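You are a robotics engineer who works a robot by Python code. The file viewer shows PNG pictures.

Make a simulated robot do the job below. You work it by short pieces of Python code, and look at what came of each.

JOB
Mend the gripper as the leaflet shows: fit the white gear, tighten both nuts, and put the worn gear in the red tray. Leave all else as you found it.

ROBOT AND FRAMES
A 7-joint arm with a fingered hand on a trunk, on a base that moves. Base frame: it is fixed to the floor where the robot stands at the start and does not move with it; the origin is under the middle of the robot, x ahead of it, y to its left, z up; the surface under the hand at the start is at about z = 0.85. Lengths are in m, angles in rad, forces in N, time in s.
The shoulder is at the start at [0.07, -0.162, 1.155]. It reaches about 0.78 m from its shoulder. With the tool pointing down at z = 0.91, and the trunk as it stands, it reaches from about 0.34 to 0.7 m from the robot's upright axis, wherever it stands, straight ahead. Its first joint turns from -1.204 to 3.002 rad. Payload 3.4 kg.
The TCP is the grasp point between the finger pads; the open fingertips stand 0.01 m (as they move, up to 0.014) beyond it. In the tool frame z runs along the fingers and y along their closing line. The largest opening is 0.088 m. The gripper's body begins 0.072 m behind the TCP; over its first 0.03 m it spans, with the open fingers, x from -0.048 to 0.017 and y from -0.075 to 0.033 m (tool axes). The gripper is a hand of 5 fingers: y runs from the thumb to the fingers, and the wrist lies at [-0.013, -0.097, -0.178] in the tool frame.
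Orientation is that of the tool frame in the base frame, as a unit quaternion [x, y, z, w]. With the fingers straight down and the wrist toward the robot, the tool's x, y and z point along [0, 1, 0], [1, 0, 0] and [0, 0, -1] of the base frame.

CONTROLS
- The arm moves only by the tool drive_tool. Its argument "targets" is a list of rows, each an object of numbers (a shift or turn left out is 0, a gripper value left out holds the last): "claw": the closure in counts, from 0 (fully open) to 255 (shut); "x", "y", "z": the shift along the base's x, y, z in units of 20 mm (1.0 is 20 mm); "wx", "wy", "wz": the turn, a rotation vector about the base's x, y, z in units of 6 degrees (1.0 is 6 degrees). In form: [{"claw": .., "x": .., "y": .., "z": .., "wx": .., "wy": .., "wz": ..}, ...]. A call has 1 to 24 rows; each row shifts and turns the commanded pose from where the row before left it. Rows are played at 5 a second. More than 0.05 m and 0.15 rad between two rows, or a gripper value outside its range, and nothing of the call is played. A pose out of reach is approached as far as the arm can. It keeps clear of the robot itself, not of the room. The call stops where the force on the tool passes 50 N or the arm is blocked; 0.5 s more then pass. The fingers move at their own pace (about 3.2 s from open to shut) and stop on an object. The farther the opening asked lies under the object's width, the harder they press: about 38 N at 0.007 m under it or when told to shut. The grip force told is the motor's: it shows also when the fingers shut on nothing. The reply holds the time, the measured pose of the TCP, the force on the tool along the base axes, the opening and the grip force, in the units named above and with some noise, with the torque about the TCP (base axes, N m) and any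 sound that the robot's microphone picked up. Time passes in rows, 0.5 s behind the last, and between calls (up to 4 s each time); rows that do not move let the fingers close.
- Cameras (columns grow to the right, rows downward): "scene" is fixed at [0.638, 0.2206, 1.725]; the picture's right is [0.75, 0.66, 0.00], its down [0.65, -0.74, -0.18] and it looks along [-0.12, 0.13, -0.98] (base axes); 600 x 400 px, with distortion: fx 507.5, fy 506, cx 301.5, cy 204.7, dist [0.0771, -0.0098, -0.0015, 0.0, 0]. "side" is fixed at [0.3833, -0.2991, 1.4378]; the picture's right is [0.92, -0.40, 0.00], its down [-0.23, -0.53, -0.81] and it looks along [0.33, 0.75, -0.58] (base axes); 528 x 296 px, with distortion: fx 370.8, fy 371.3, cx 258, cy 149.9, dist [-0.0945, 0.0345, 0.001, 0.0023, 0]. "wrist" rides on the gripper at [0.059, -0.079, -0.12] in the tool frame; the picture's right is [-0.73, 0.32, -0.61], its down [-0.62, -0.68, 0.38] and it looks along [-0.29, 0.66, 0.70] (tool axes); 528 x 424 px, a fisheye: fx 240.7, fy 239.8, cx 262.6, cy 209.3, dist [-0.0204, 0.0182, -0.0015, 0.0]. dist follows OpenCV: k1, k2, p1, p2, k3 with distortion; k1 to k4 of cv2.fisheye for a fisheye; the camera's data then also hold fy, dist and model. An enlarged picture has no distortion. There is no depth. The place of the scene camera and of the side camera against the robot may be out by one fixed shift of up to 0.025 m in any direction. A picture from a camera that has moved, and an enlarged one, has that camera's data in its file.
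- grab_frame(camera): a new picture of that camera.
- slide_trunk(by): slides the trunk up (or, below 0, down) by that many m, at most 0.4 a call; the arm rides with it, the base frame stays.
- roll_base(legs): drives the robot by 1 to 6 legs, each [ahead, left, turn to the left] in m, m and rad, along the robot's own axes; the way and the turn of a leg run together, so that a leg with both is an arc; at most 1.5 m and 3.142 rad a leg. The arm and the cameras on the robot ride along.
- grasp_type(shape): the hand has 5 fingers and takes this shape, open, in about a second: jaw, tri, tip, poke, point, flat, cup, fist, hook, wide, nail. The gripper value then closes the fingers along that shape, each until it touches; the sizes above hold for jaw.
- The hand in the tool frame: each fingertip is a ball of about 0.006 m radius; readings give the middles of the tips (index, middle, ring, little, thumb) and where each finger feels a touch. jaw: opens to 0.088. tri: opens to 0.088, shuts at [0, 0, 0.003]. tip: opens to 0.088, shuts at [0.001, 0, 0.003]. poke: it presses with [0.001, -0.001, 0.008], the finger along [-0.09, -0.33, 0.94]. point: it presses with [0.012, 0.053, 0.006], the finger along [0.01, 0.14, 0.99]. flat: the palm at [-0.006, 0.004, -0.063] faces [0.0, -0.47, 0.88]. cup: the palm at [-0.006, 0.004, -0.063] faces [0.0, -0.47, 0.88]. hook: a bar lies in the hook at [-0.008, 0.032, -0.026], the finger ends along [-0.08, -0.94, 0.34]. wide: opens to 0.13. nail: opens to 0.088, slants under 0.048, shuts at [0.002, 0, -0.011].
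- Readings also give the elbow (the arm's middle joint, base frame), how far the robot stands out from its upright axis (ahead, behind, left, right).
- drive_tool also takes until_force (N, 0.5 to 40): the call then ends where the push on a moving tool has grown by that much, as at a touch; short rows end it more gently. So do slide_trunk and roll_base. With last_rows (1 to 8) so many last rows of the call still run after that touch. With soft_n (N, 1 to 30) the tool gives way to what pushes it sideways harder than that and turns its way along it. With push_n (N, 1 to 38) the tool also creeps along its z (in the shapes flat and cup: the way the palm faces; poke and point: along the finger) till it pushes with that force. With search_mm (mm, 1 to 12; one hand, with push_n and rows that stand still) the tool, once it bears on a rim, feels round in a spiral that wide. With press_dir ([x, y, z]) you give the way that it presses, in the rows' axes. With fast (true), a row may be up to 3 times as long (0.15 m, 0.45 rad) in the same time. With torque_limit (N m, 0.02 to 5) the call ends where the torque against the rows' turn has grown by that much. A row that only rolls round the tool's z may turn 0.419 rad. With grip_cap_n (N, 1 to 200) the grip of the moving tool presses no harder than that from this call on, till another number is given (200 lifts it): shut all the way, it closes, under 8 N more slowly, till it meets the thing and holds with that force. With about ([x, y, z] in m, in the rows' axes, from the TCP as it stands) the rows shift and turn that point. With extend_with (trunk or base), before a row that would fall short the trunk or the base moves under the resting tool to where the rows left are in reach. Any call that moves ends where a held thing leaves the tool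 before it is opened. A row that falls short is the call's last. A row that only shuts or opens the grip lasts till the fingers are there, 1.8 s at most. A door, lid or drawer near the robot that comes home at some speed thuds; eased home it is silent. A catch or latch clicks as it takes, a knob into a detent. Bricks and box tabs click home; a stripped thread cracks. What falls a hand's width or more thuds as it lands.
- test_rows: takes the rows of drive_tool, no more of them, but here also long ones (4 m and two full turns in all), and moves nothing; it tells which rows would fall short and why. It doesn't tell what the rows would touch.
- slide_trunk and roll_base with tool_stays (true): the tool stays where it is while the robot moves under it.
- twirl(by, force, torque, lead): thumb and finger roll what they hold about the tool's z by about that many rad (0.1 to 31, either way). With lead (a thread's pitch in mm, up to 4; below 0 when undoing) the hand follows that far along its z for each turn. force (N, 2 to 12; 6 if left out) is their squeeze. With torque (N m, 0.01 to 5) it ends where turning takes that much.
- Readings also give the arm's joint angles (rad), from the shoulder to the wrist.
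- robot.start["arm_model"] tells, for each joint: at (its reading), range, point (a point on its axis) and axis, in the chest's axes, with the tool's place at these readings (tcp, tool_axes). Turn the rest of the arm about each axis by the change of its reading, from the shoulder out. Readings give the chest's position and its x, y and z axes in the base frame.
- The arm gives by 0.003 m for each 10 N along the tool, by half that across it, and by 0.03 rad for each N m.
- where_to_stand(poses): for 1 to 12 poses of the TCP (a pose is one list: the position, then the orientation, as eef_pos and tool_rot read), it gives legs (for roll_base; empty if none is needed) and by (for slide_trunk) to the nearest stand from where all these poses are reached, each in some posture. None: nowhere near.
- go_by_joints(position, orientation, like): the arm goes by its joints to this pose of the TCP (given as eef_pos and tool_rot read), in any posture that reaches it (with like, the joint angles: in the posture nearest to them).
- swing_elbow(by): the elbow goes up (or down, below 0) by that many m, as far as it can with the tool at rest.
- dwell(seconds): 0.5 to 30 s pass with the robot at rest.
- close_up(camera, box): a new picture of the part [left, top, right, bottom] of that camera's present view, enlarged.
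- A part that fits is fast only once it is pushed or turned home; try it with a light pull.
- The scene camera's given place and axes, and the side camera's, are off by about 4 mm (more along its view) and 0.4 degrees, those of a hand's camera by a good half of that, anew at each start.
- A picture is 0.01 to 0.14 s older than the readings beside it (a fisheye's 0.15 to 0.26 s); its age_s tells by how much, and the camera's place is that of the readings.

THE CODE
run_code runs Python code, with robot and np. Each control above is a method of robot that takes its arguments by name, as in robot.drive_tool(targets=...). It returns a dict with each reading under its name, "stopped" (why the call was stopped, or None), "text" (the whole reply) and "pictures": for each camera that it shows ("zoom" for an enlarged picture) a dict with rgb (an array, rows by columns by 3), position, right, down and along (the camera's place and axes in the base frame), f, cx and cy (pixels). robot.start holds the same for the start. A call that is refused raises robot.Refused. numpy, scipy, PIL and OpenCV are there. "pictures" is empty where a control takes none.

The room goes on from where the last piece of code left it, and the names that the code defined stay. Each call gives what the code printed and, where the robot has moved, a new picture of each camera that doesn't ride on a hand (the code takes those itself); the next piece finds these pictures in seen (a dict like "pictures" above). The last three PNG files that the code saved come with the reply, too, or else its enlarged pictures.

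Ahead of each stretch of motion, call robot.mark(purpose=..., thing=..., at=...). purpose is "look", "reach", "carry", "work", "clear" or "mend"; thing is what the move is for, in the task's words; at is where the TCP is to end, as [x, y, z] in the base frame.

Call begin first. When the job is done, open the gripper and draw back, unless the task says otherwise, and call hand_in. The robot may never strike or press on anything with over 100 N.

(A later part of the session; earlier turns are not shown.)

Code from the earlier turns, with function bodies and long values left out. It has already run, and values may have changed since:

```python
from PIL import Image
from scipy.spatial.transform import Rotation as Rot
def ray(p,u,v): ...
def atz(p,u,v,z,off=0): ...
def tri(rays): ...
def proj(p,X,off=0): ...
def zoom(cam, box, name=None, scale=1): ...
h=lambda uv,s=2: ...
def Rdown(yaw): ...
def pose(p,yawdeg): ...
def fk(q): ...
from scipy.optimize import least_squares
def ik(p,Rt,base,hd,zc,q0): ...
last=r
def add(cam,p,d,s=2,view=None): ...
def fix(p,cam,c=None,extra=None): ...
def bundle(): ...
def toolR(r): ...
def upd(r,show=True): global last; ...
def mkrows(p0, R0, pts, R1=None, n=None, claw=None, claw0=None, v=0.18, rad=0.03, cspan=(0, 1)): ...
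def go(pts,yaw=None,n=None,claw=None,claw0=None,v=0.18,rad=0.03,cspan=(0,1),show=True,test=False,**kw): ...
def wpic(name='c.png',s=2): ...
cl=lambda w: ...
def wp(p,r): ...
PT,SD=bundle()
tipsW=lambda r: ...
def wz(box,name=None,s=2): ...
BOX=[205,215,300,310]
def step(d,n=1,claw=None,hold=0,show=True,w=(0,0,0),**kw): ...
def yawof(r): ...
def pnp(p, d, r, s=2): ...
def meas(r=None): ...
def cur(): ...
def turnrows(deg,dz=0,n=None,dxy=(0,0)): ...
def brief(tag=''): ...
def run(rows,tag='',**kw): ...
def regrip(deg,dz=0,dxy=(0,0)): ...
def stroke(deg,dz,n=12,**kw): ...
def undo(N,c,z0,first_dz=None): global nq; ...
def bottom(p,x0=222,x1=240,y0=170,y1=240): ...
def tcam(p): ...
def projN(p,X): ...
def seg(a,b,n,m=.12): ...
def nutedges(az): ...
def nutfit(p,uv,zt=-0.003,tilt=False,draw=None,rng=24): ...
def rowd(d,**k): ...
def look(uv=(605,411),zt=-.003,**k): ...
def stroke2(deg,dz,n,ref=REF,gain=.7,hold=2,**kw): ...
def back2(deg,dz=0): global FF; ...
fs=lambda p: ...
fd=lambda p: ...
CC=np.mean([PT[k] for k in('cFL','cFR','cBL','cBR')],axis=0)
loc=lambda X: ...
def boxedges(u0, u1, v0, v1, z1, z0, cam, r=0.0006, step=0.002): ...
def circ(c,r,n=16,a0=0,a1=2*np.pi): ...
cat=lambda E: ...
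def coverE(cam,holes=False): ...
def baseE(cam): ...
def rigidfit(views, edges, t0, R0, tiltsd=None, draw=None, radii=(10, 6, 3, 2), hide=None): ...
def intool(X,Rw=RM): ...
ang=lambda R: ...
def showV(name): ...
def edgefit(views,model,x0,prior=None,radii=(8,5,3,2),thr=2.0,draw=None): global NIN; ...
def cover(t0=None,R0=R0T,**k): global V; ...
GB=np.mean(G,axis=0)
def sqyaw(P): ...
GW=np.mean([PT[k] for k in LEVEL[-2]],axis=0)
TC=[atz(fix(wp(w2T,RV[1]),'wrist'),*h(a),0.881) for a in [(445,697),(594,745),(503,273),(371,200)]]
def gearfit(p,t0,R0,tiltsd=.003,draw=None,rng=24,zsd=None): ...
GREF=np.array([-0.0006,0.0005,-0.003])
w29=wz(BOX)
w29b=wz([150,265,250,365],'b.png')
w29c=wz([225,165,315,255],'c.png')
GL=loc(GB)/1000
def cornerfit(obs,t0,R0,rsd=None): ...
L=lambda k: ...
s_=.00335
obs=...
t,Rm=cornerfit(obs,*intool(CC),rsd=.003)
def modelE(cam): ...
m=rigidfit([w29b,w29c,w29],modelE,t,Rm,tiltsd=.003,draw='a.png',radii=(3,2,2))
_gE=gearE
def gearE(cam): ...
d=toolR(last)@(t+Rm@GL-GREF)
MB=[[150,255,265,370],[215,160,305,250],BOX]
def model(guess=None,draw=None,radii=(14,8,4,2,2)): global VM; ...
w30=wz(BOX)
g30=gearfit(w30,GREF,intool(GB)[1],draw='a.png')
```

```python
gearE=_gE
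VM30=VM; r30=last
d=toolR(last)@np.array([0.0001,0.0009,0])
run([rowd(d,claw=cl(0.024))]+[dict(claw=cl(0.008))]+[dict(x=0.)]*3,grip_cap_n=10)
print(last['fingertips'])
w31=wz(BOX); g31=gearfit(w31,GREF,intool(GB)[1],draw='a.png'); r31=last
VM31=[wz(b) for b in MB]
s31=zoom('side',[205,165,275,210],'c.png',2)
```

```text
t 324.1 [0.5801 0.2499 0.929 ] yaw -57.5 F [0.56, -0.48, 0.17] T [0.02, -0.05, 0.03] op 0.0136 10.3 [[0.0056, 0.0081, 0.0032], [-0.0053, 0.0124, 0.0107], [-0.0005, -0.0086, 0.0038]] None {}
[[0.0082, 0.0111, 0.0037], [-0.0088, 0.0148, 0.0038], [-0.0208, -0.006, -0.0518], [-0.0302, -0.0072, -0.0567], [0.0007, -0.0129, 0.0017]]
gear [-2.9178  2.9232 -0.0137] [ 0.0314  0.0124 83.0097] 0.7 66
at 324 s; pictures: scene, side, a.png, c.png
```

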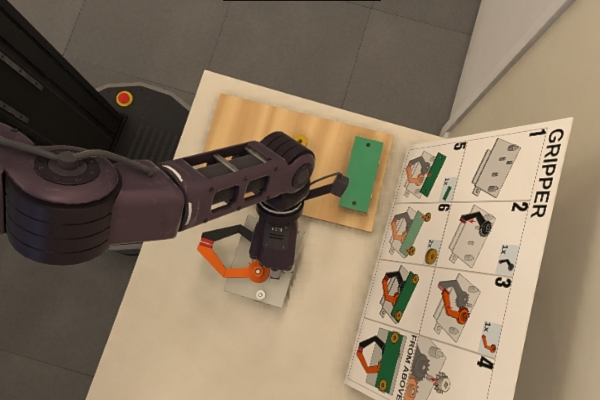

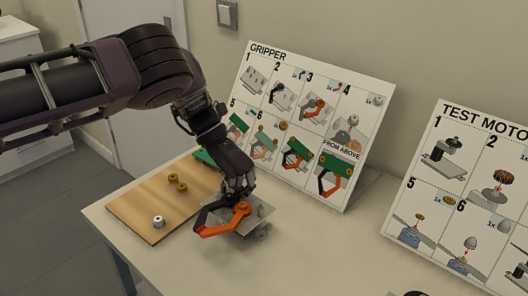

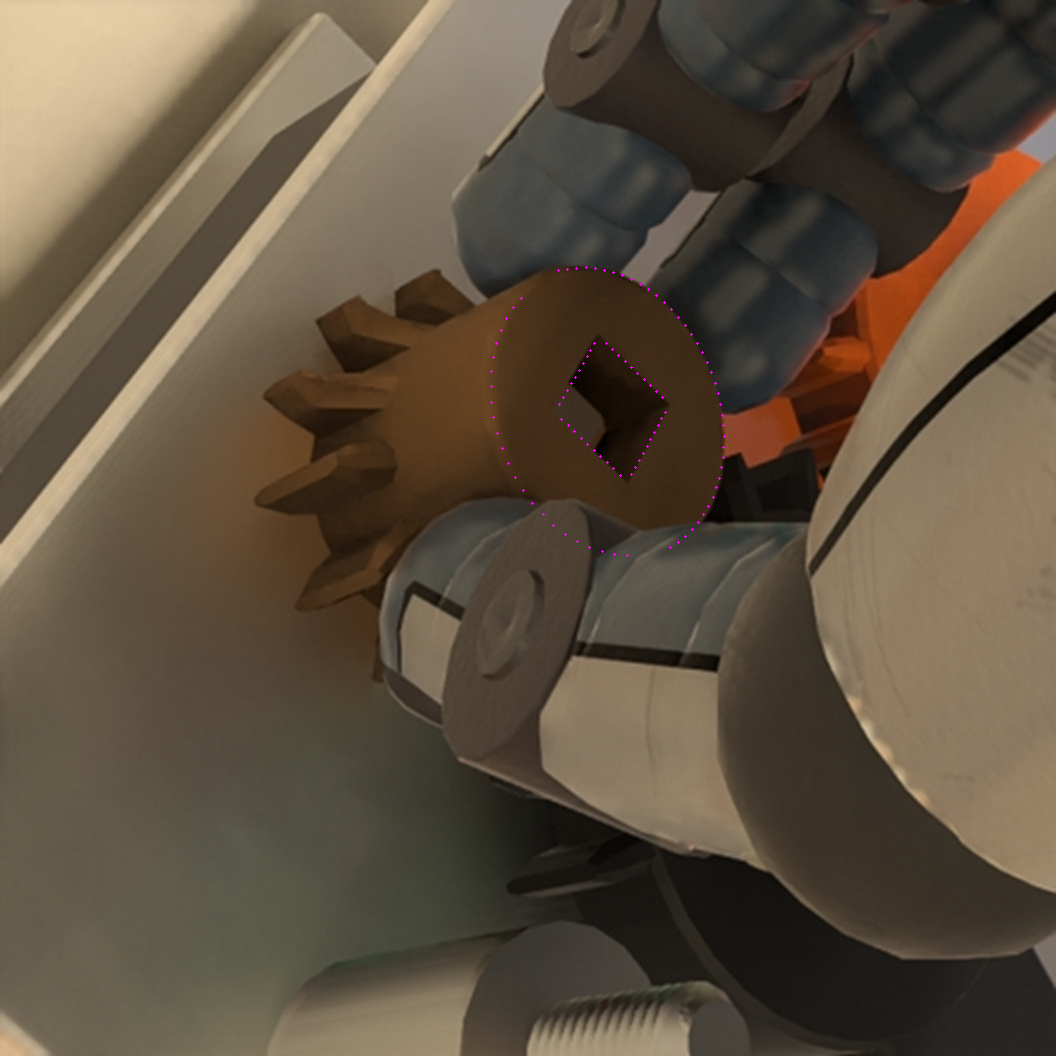

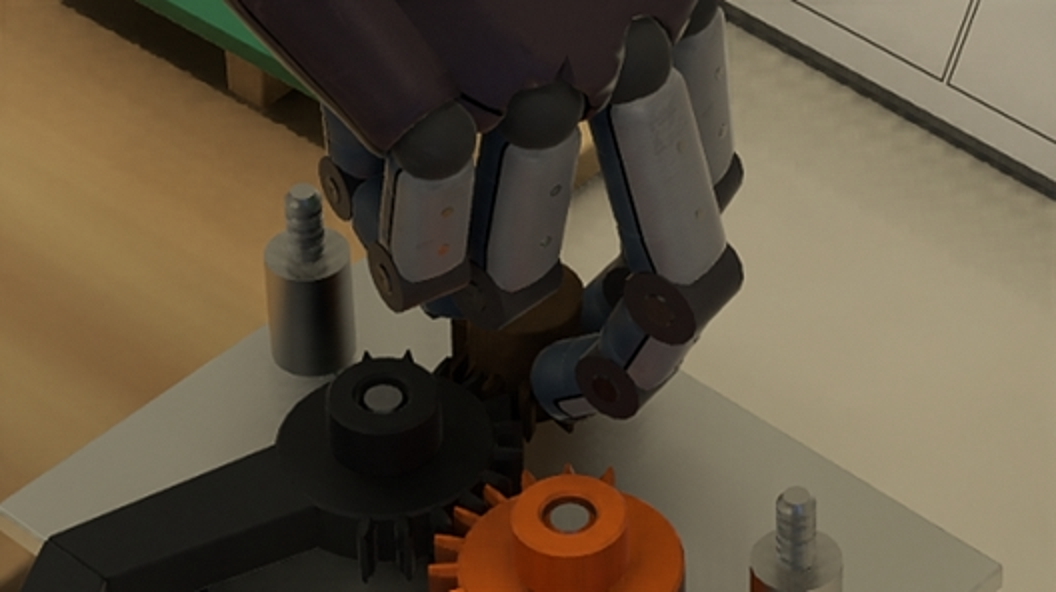

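```python
robot.mark(purpose='carry',thing='worn gear',at=[0.611,-0.231,0.874])
GLg=[]
for i in range(3):
    run([dict(z=z/20) for z in (2,3.5,3)]+[dict(x=0.)]*2)
    GLg.append(([wz(b) for b in MB],last))
    if last['stopped'] or np.linalg.norm(last['mean force'])>2.2 or last['opening']<0.011: break
print(last['fingertips'])
Image.fromarray(np.hstack([g[0][2]['rgb'] for g in GLg])).save('a.png')
s32=zoom('side',[205,165,275,210],'c.png',2)
```

```text
t 325.2 [0.5799 0.2486 0.9365] yaw -57.6 F [0.4, -1.52, -0.93] T [-0.03, -0.02, -0.01] op 0.0126 10.5 [[0.0067, 0.0081, 0.0026], [-0.0043, 0.0129, 0.0106], [0.0006, -0.0092, 0.0022]] None {}
 t 326.4 [0.579  0.2492 0.9456] yaw -57.6 F [-0.06, -0.32, -0.23] T [0.01, -0.01, -0.03] op 0.0125 9.8 [[0.0055, 0.0088, 0.0035], [-0.0036, 0.0135, 0.01], [0.0, -0.0084, 0.0032]] None {}
 t 327.4 [0.5807 0.2497 0.9535] yaw -57.6 F [-0.14, 0.05, 0.06] T [0.01, 0.03, 0.02] op 0.0127 6.8 [[0.0046, 0.0077, 0.0031], [-0.0052, 0.0074, 0.0014], [0.0011, -0.0087, 0.0027]] None {}
[[0.0069, 0.011, 0.003], [-0.0075, 0.0112, 0.0025], [-0.0211, -0.0044, -0.0554], [-0.0314, -0.0043, -0.0605], [0.0012, -0.0132, 0.0024]]
at 327 s; pictures: scene, side, a.png, c.png
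```

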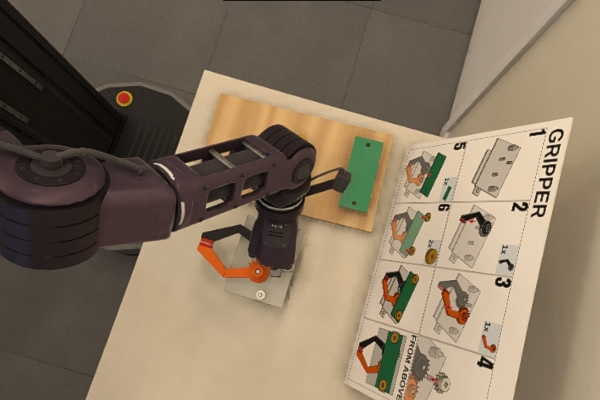

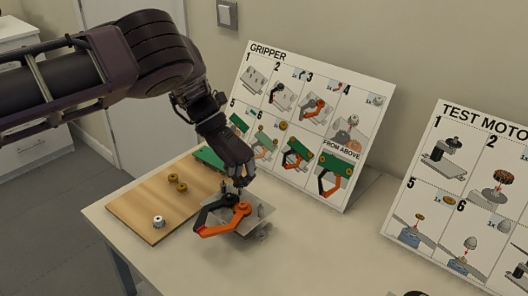

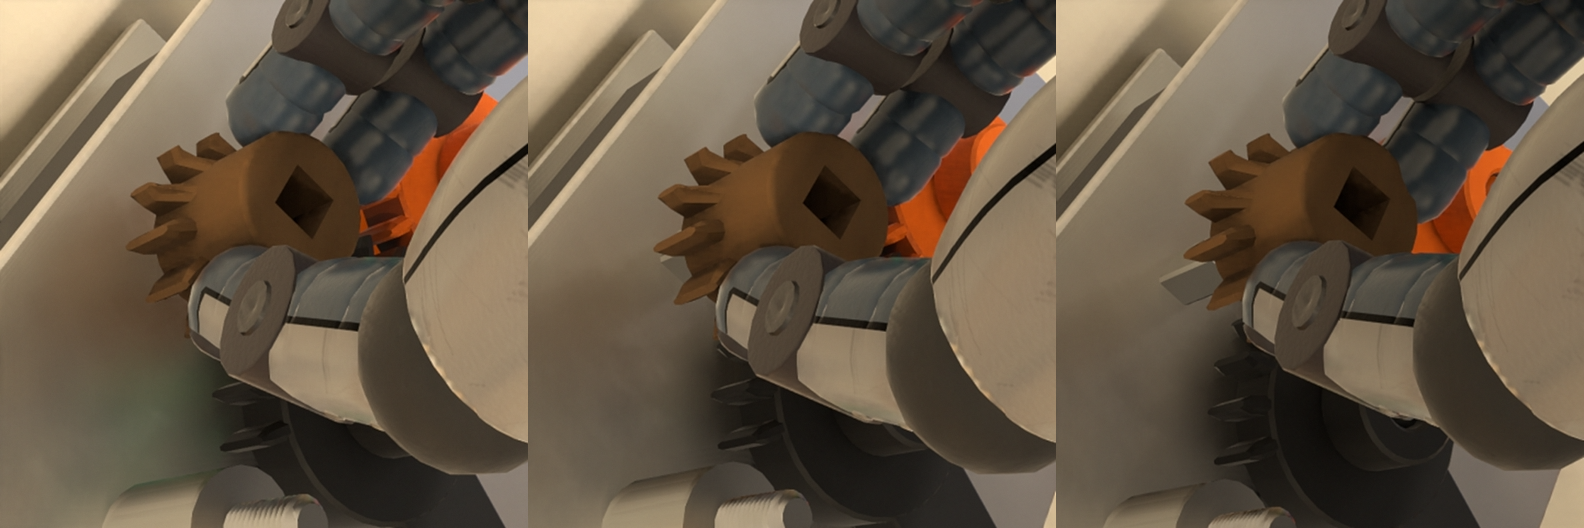

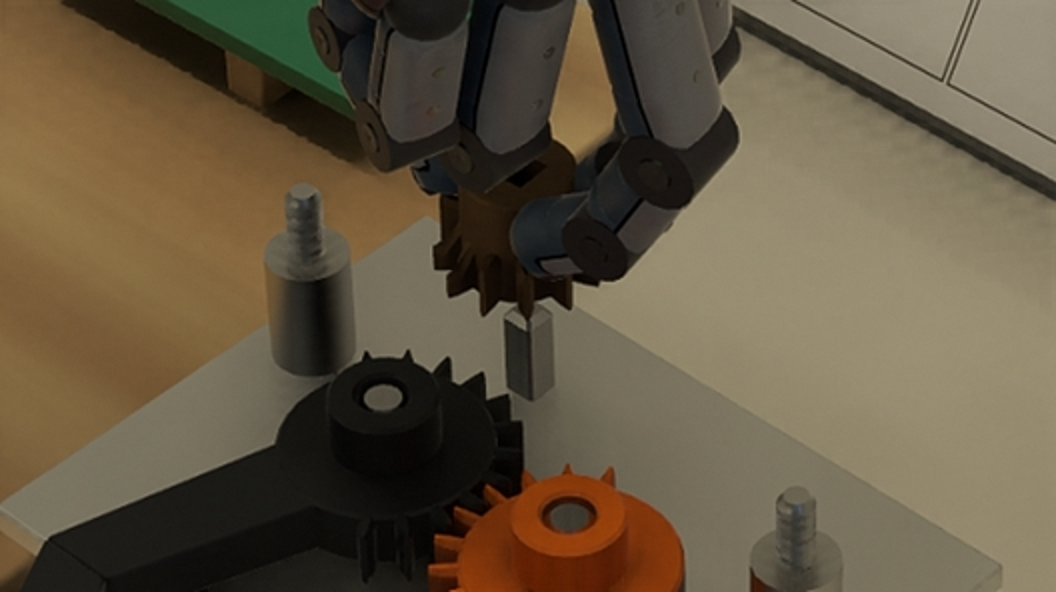

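```python
w33=wz([280,70,385,175],'a.png')
s33=zoom('side',[370,250,450,296],'b.png',2)
q=fix(w33,'wrist')
for X in TC: print(proj(q,X)*2)
```

```text
[ 801.0024 1234.1798]
[ 817.1649 1074.9497]
[638.7959 850.605 ]
[598.4274 981.8961]
at 327 s; pictures: a.png, b.png
```

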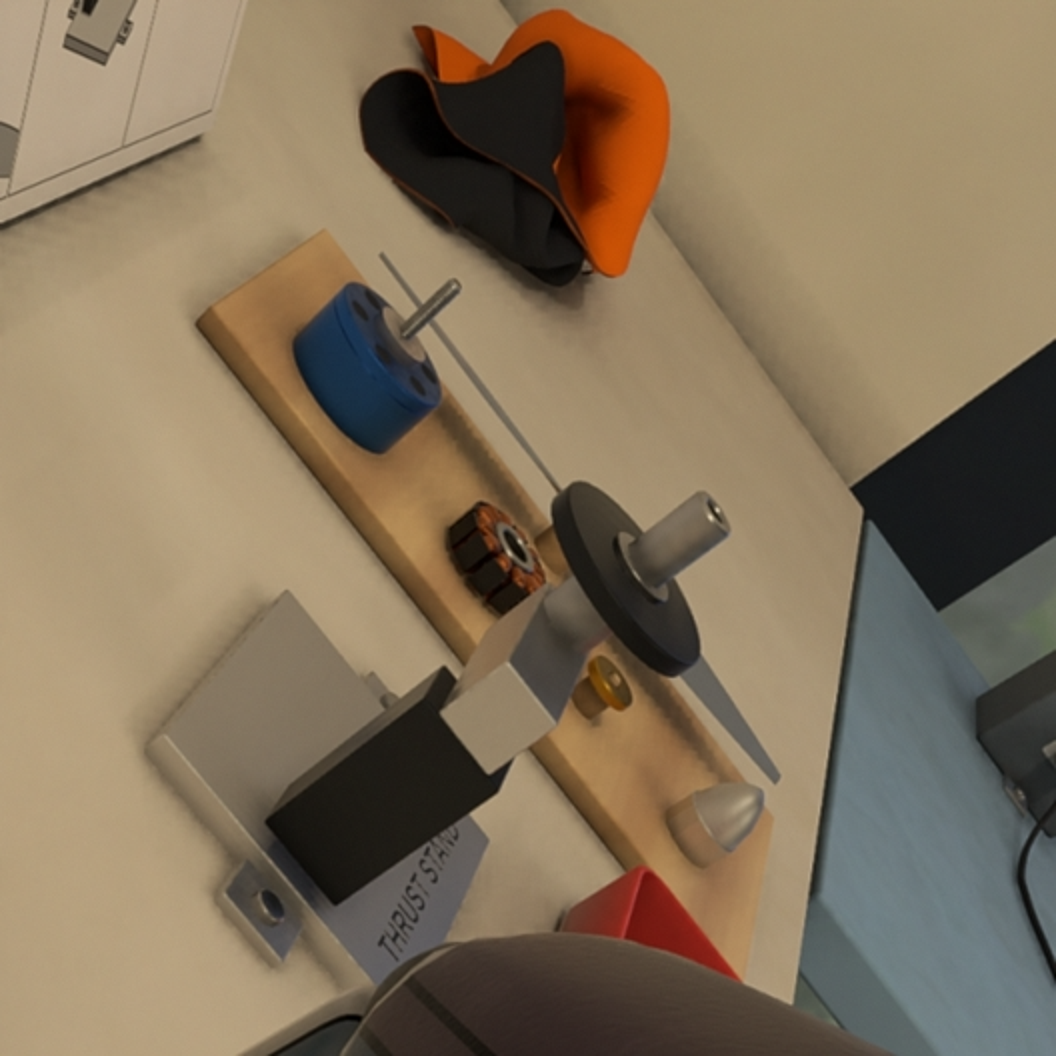

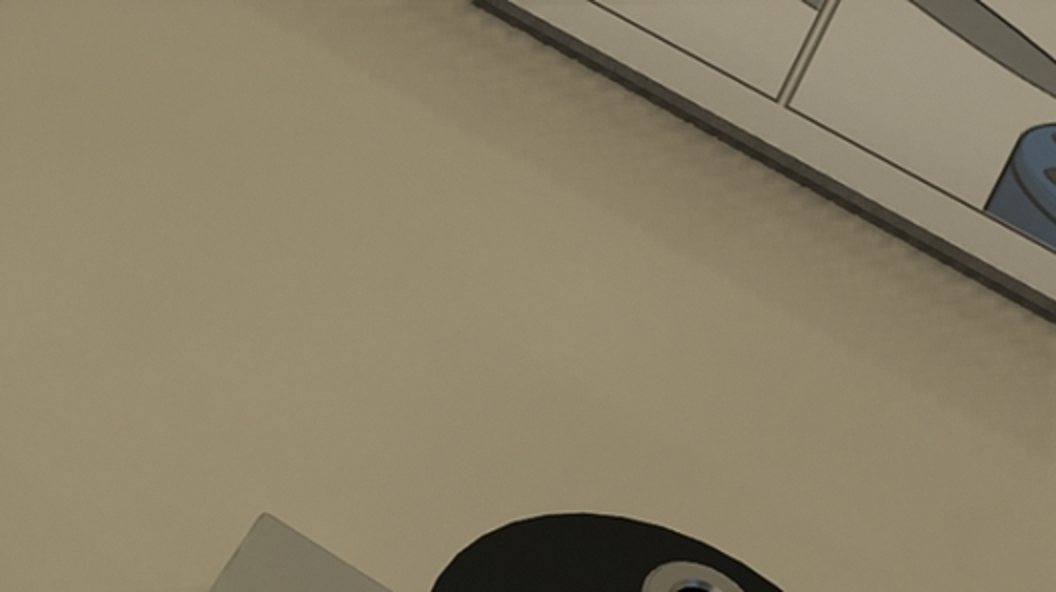

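```python
print(tri([ray(q,*h((713,513))),ray(fd(s33),*h((695,596)))]))
for uv in [(160,735),(288,590),(489,838),(268,824),(337,903)]: print(atz(q,*h(uv),.857))
print(atz(q,*h((643,867)),.881))
p0=meas()
path=[p0+[0,0,.055],[0.60,-0.226,1.0],[0.605,-0.228,0.93]]
go(path,-40,test=True,rad=.05)
```

```text
(array([ 0.7179, -0.1288,  0.9731]), [0.001494364649484999, 0.0014943646494849816])
[ 0.7383 -0.0572  0.857 ]
[ 0.7879 -0.1685  0.857 ]
[ 0.698  -0.2111  0.857 ]
[ 0.7103 -0.0857  0.857 ]
[ 0.6848 -0.099   0.857 ]
[ 0.6692 -0.2466  0.881 ]
every row is in reach
fingertips at the last pose, as now bent (base frame): [[0.617, -0.231, 0.928], [0.608, -0.242, 0.929], [0.588, -0.243, 0.986], [0.581, -0.25, 0.991], [0.595, -0.22, 0.929]]
at 327 s; pictures: scene, side
```

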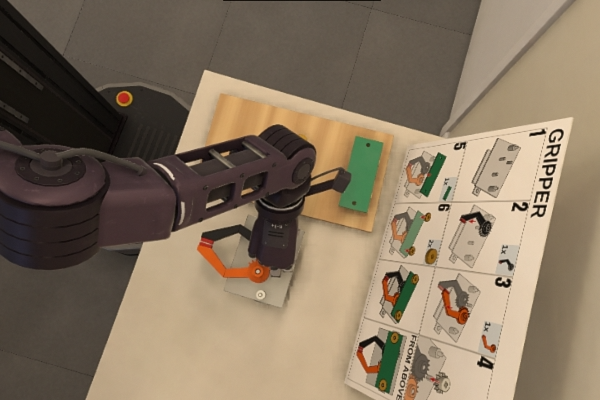

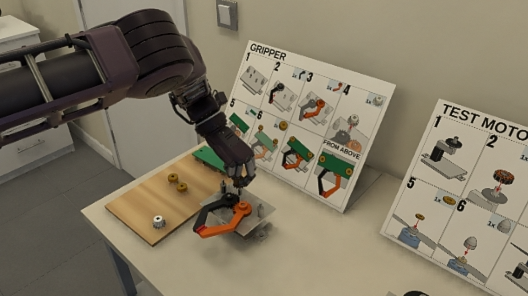

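```python
path=[p0+[0,0,.05],[0.606,-0.228,0.99],[0.607,-0.229,0.915]]
go(path,-40,rad=.05,v=.2,show=False); brief(); print(last['joint angles'])
wpic('a.png')
w34=wz([150,170,340,340],'b.png')
hA=zoom('scene',[262,238,310,270],'c.png',2)
hS=zoom('side',[212,178,268,210],'d1.png',2)
```

```text
t 332.3 [ 0.6068 -0.2313  0.9149] yaw -40.2 F [-0.7, -0.4, -0.5] T [-0.02, -0.04, 0.01] op 0.0134 6.9 [[0.0049, 0.0086, 0.0039], [-0.0056, 0.0079, 0.002], [0.0007, -0.0089, 0.0016]] None {}
[1.538, 1.407, -2.204, 1.319, -2.239, 0.716, -1.585]
at 332 s; pictures: scene, side, b.png, c.png, d1.png
```

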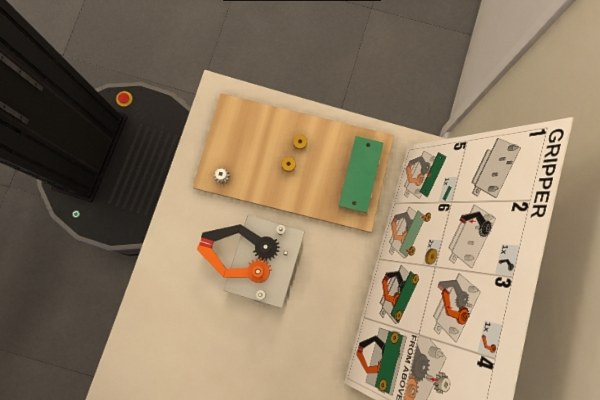

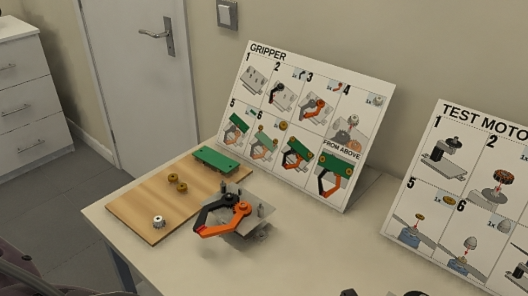

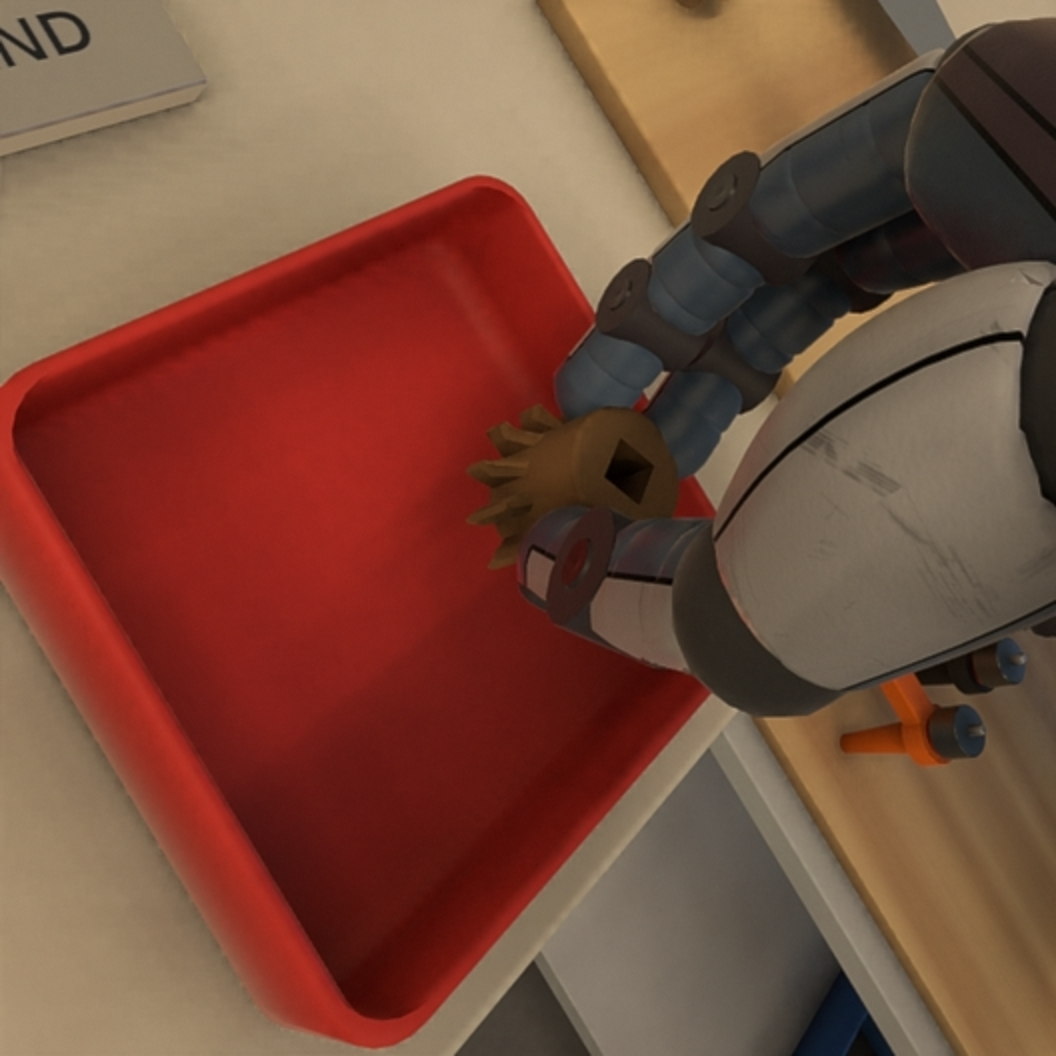

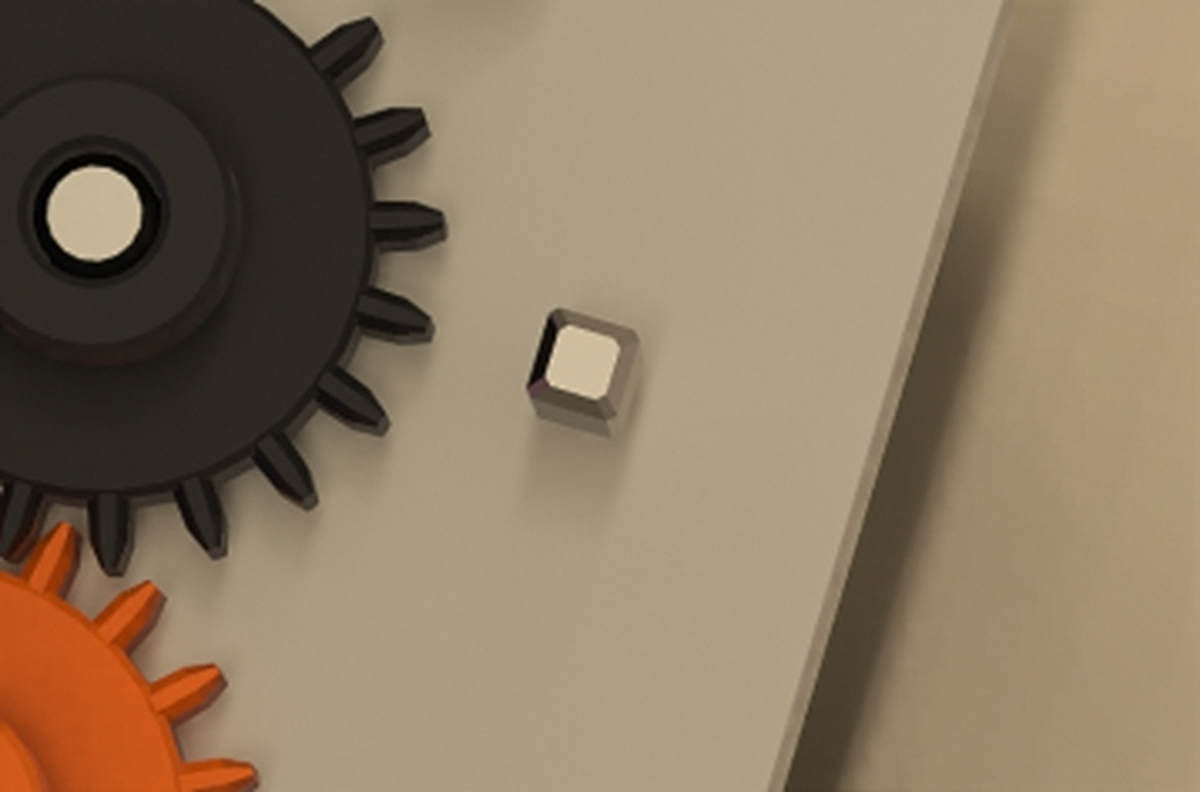

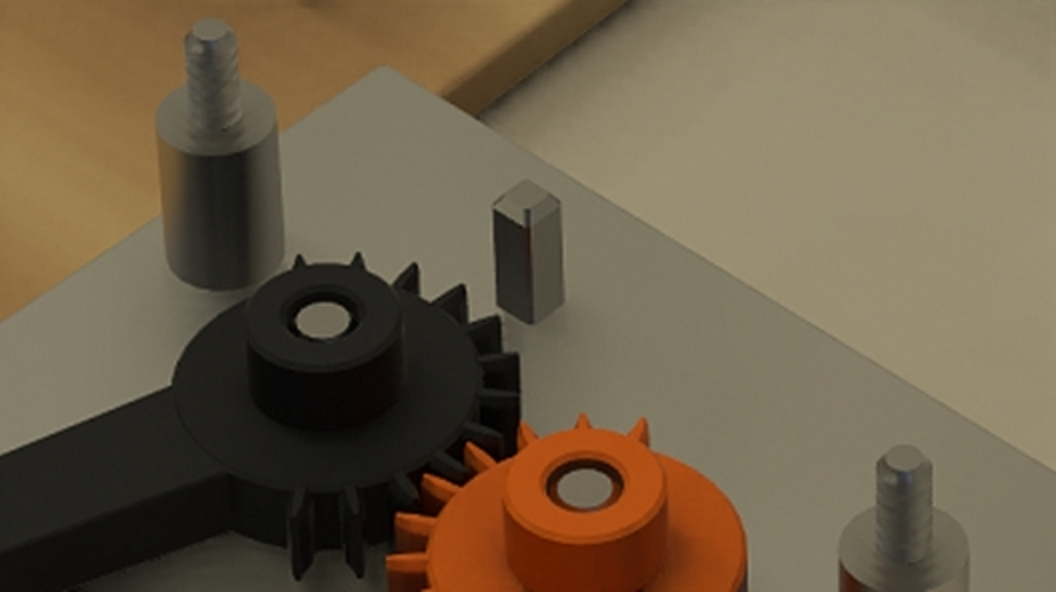

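```python
q=fix(w34,'wrist'); C3=[atz(q,*h(uv),.881) for uv in [(497,178),(15,390),(378,1040)]]; print(np.array(C3),(C3[0]+C3[2])/2)
SH=tri([ray(fs(hA),*h((583,362))),ray(fd(hS),*h((527,195)))])[0]; print(loc(SH))
run([dict(z=-0.005/.02)]*7+[dict(z=-0.002/.02)]*7,until_force=3.0)
w35=wz([170,180,330,340],'b.png')
```

```text
[[ 0.6706 -0.2496  0.881 ]
 [ 0.6331 -0.1678  0.881 ]
 [ 0.5462 -0.2047  0.881 ]] [ 0.6084 -0.2271  0.881 ]
[17.4704 20.209  -8.8888]
 t 335.5 [ 0.6063 -0.2288  0.8728] yaw -40.3 F [-0.3, -0.3, 1.5] T [-0.03, 0.0, 0.03] op 0.0121 8.4 [[0.006, 0.0074, 0.0032], [-0.0071, 0.0091, 0.0033], [-0.0002, -0.0078, 0.0019]] stopped in row 13: the force on the tool changed by as much as was asked; the commanded pose now lies on the row's line, as far along as the tool got {}
at 335 s; pictures: scene, side, b.png
```

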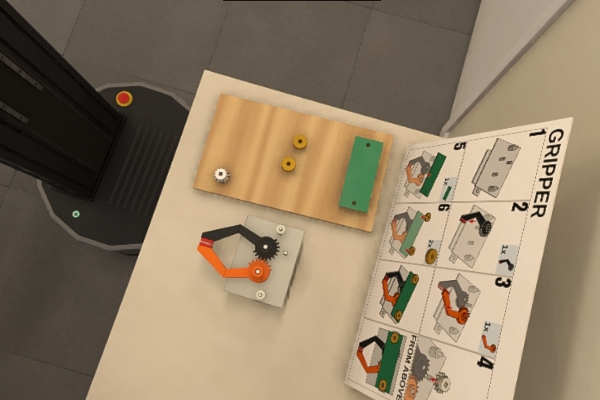

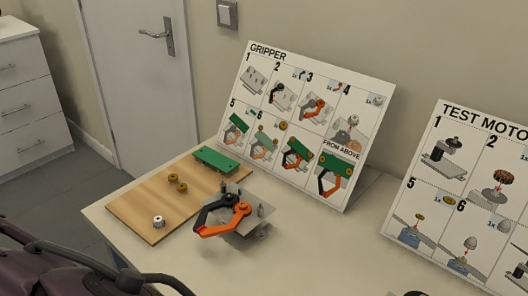

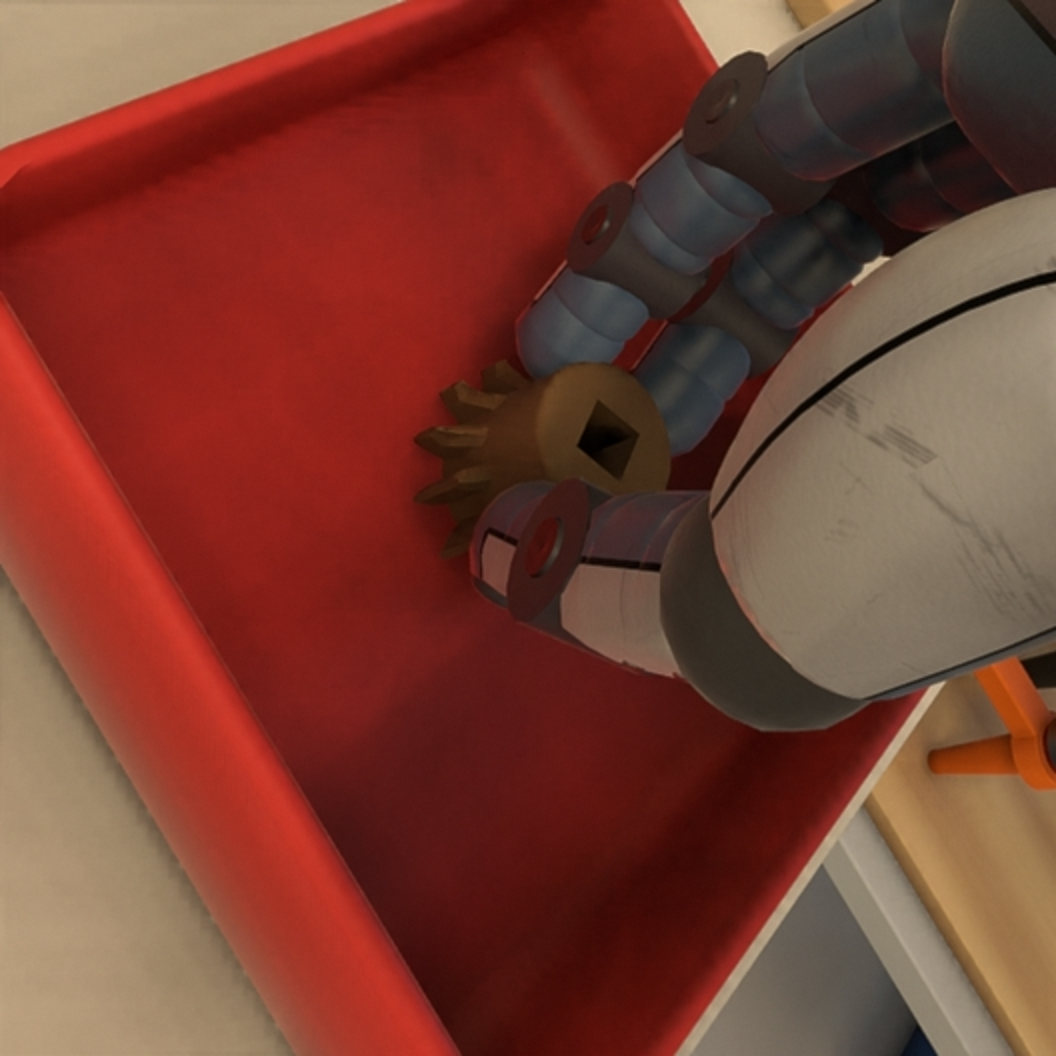

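```python
robot.mark(purpose='clear',thing='worn gear',at=[0.606,-0.229,0.96])
run([dict(claw=cl(0.028))])
w36=wz([170,180,330,340],'b.png')
p0=meas(); Rp=Rdown(np.radians(35)); GREF=np.array([-0.0006,-0.0002,-0.003]); tg=GW-Rp@GREF
path=[[p0[0],p0[1],1.0],[tg[0],tg[1],1.0],tg+[0,0,0.05]]
go(path,35,test=True,rad=.06,v=.2)
robot.mark(purpose='reach',thing='white gear',at=list(map(float,tg)))
go(path,35,rad=.06,v=.2,show=False); brief(); print(last['joint angles'])
upd(robot.grasp_type(shape='tip'),False)
w37=wz([165,235,255,325]); g37=gearfit(w37,*intool(GW,Rot.from_rotvec([0,0,np.radians(27.3)]).as_matrix()),draw='a.png'); print(intool(GW)[0]*1000)
```

```text
t 337.0 [ 0.6056 -0.2304  0.8718] yaw -40.3 F [0.2, 0.04, 0.81] T [0.02, 0.0, 0.03] op 0.0278 0.0 [] None {}
every row is in reach
fingertips at the last pose, as now bent (base frame): [[0.419, 0.296, 0.926], [0.427, 0.284, 0.925], [0.415, 0.258, 0.977], [0.419, 0.249, 0.981], [0.389, 0.266, 0.926]]
 t 342.2 [0.4076 0.2775 0.9286] yaw 35.1 F [-0.1, 0.4, 0.0] T [0.0, -0.02, -0.03] op 0.0277 0.1 [] None {}
[1.499, 0.614, -2.154, 2.218, -2.731, 1.185, -1.337]
gear [ 0.2387 -1.0161 46.9506] [-0.1176 -0.1485 -7.6661] 0.96 100
[ 1.1085 -1.947  47.2331]
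at 343 s; pictures: scene, side, b.png, a.png
```

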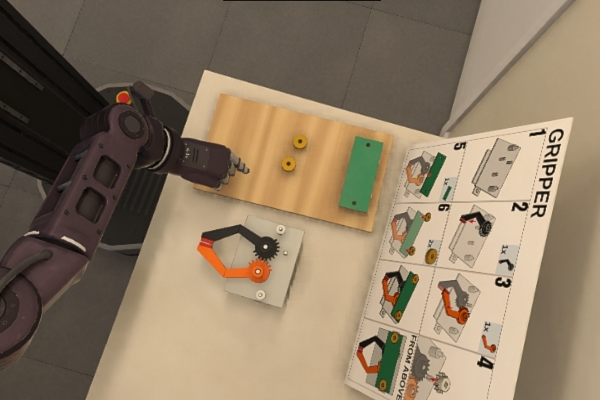

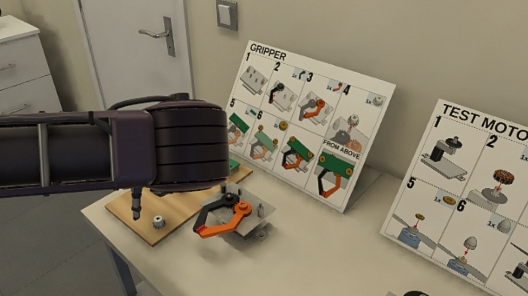

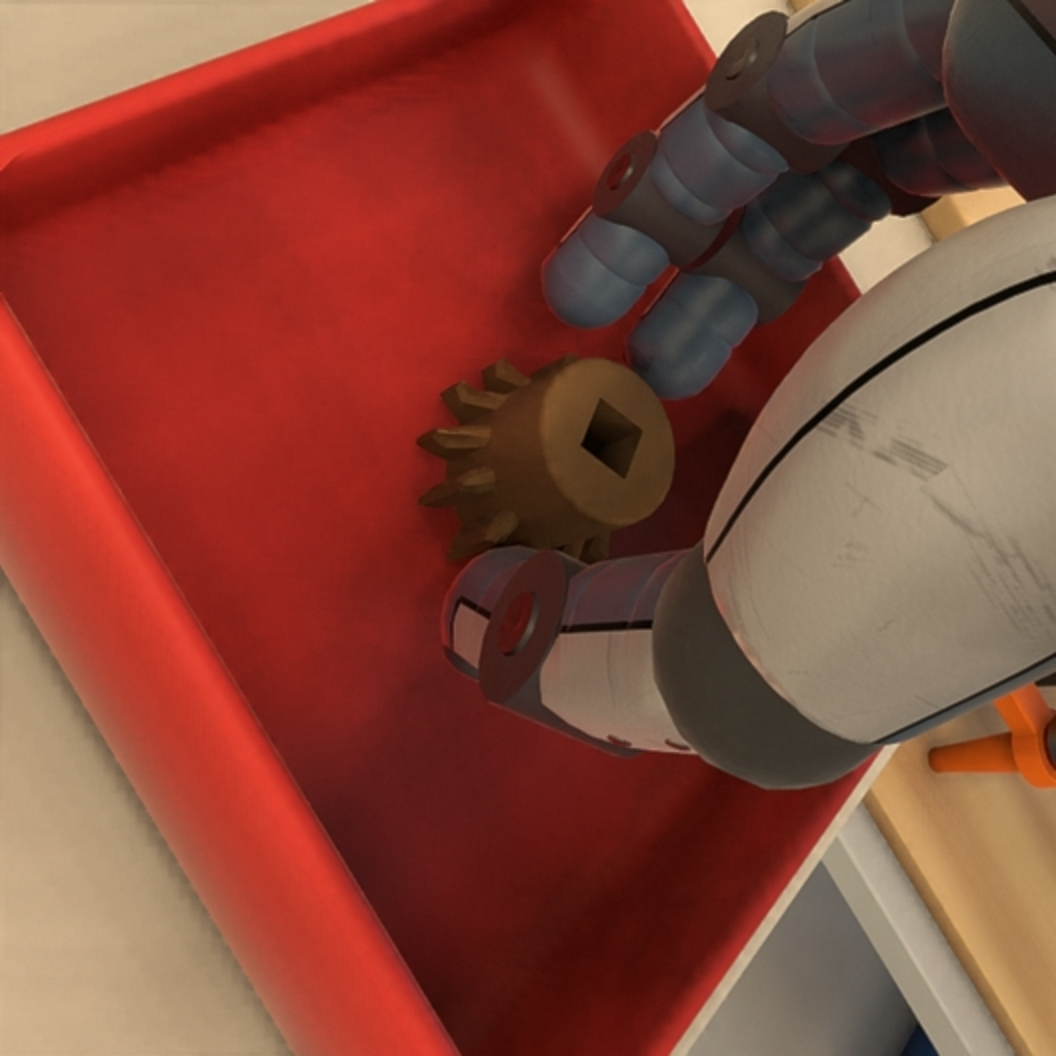

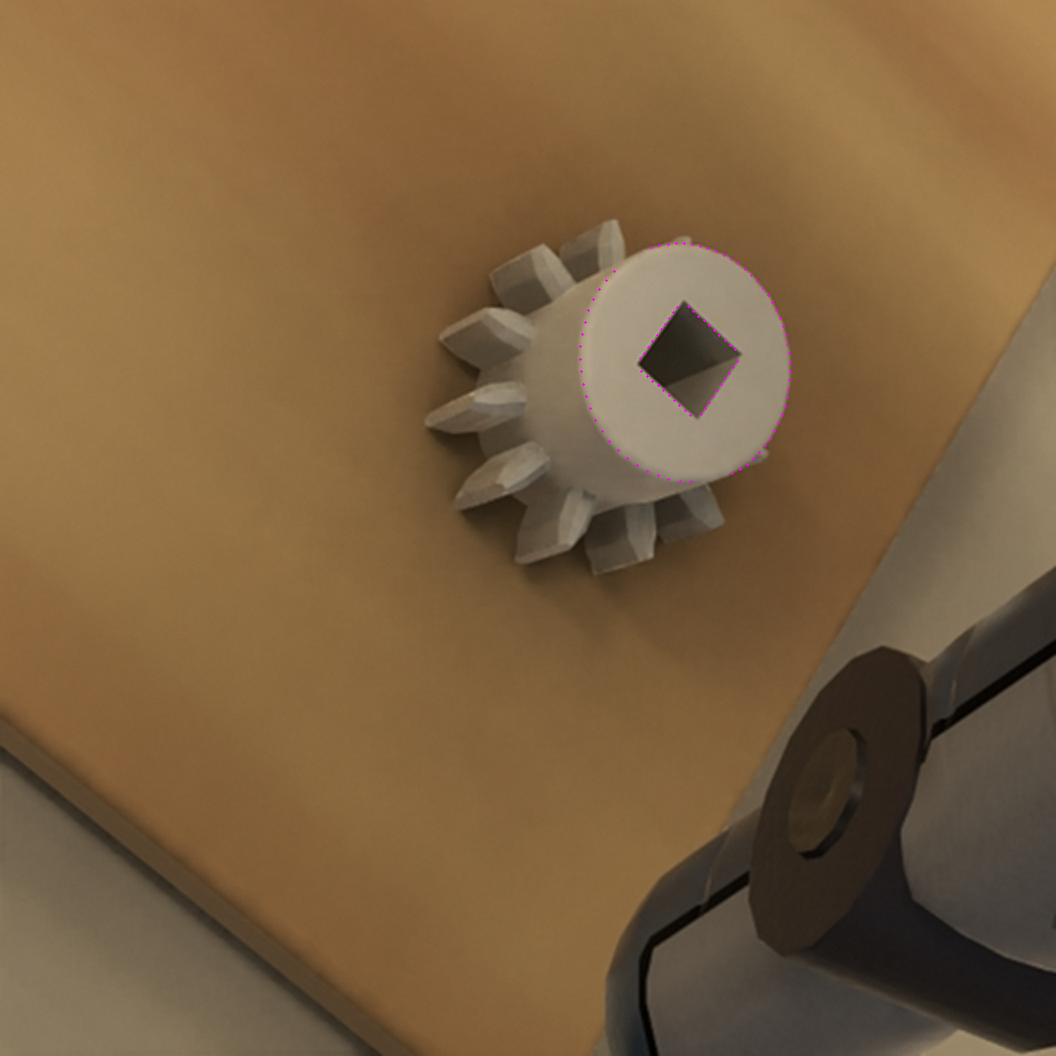

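```python
GREF=np.array([-0.0008,-0.0003,-0.0032])
d=toolR(last)@(g37[0]-GREF)
go([meas()+d+[0,0,.0005]],35,n=12,claw=cl(0.028),claw0=0,cspan=(0,.92),show=False); brief(); print(last['joint angles'],last['fingertips'])
w38=wz(BOX); g38=gearfit(w38,GREF,g37[1],draw='a.png')
s38=zoom('side',[135,200,185,232],'c.png',2)
```

```text
t 348.1 [0.4062 0.2774 0.88  ] yaw 35.1 F [0.1, -0.2, 0.0] T [0.01, -0.01, 0.01] op 0.0268 0.0 [] None {}
[1.342, 0.599, -2.14, 2.103, -2.855, 1.154, -1.339] [[-0.0002, 0.0158, 0.0022], [-0.0081, -0.0035, -0.0406], [-0.0207, -0.0062, -0.0461], [-0.03, -0.0068, -0.0526], [0.0, -0.0159, 0.0016]]
gear [-0.5143  0.3658 -1.3802] [-0.1327 -0.2186 -7.4715] 0.85 84
at 348 s; pictures: scene, side, a.png, c.png
```

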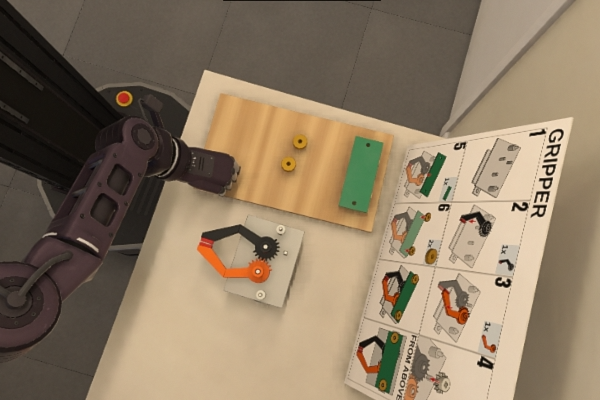

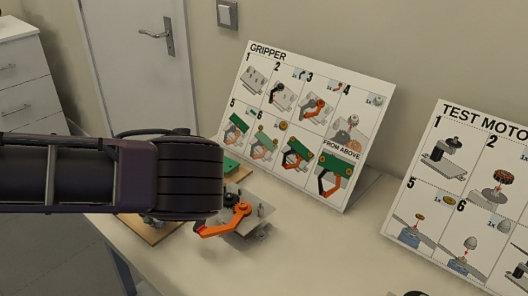

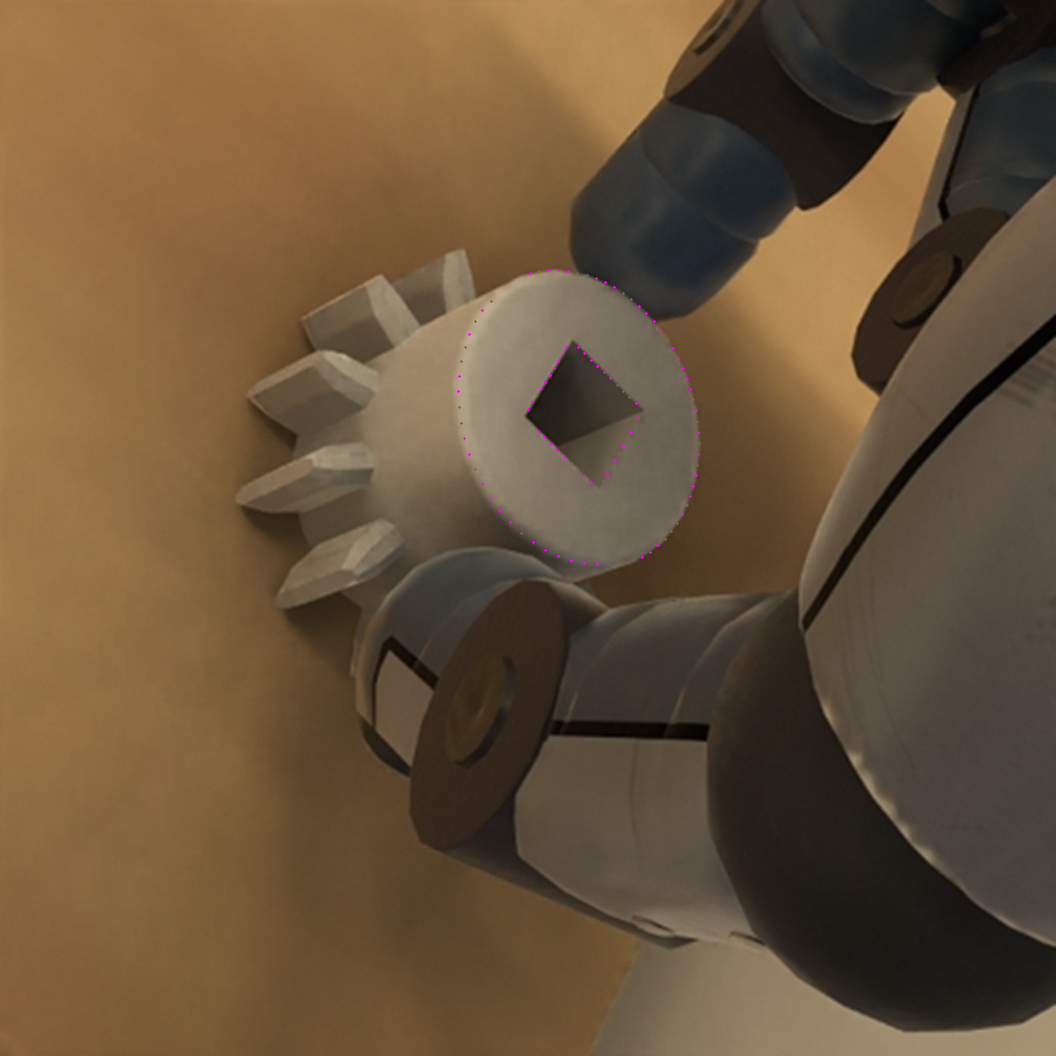

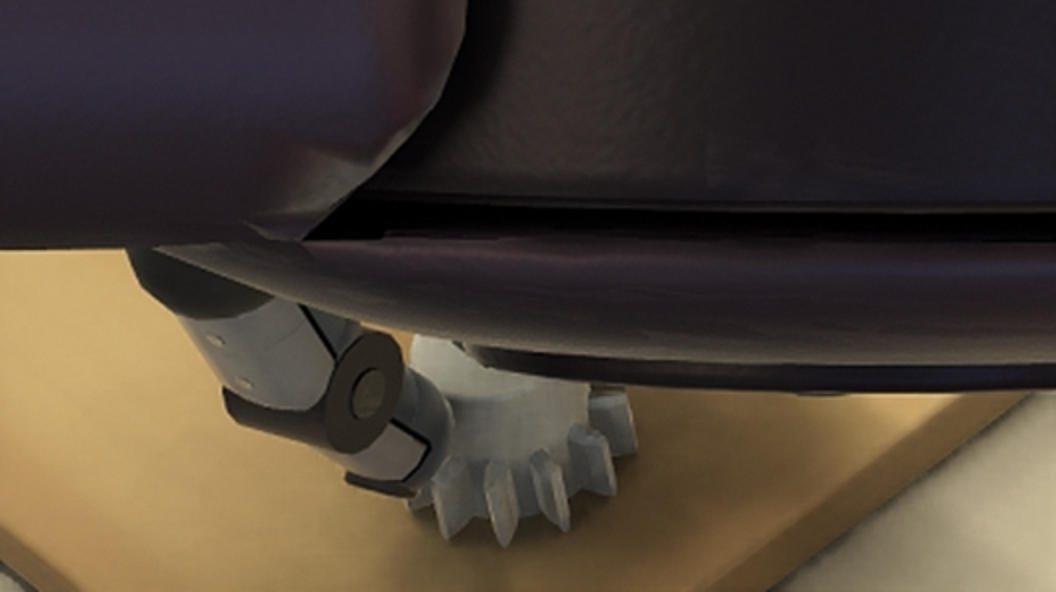

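```python
print(last['text'])
upd(robot.dwell(seconds=0.5))
w38=wz(BOX); g38=gearfit(w38,GREF,g37[1],draw='a.png')
```

```text
t: 348.1
eef_pos: [0.4056, 0.2783, 0.8806]
tool_rot: [0.461, 0.887, 0.0, -0.001]
wrist_force: [0.1, -0.2, 0.0]
torque: [0.01, -0.01, 0.01]
opening: 0.0268
grasp_force: 0.0
shape: tip
fingertips: [[-0.0002, 0.0158, 0.0022], [-0.0081, -0.0035, -0.0406], [-0.0207, -0.0062, -0.0461], [-0.03, -0.0068, -0.0526], [0.0, -0.0159, 0.0016]]
joint angles: [1.342, 0.599, -2.14, 2.103, -2.855, 1.154, -1.339]
elbow: [0.4276, 0.0053, 1.1896]
joints allow a turn about the tool's z of: [6.283, -1.047]
trunk travel left (down, up): [-0.752, 0.188]
robot x, y, heading: [-0.0009, 0.1692, 0.395]
stands out: [0.454, 0.261, 0.261, 0.389]
chest position: [0.0036, 0.1686, 1.2661]
chest axes: [[0.9219, 0.3874, -0.0007], [-0.3874, 0.9219, 0.0014], [0.0012, -0.001, 1.0]]
t: 348.6
eef_pos: [0.4057, 0.2786, 0.8808]
tool_rot: [0.461, 0.887, 0.0, -0.001]
wrist_force: [0.1, 0.5, 0.0]
mean force: [0.0, 0.08, 0.14]
torque: [-0.02, -0.01, -0.01]
opening: 0.0284
grasp_force: 0.0
shape: tip
fingertips: [[0.0007, 0.0192, 0.0019], [-0.0082, -0.0035, -0.0396], [-0.0207, -0.0062, -0.0461], [-0.0308, -0.0064, -0.0515], [0.0003, -0.0209, 0.003]]
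joint angles: [1.342, 0.599, -2.14, 2.103, -2.855, 1.154, -1.339]
stopped: None
camT [ 0.0576 -0.0777 -0.1203]
gear [-0.34   -0.4973 -1.9537] [-0.3332 -0.3177 -5.6031] 0.77 79
at 349 s; pictures: scene, side, a.png
```

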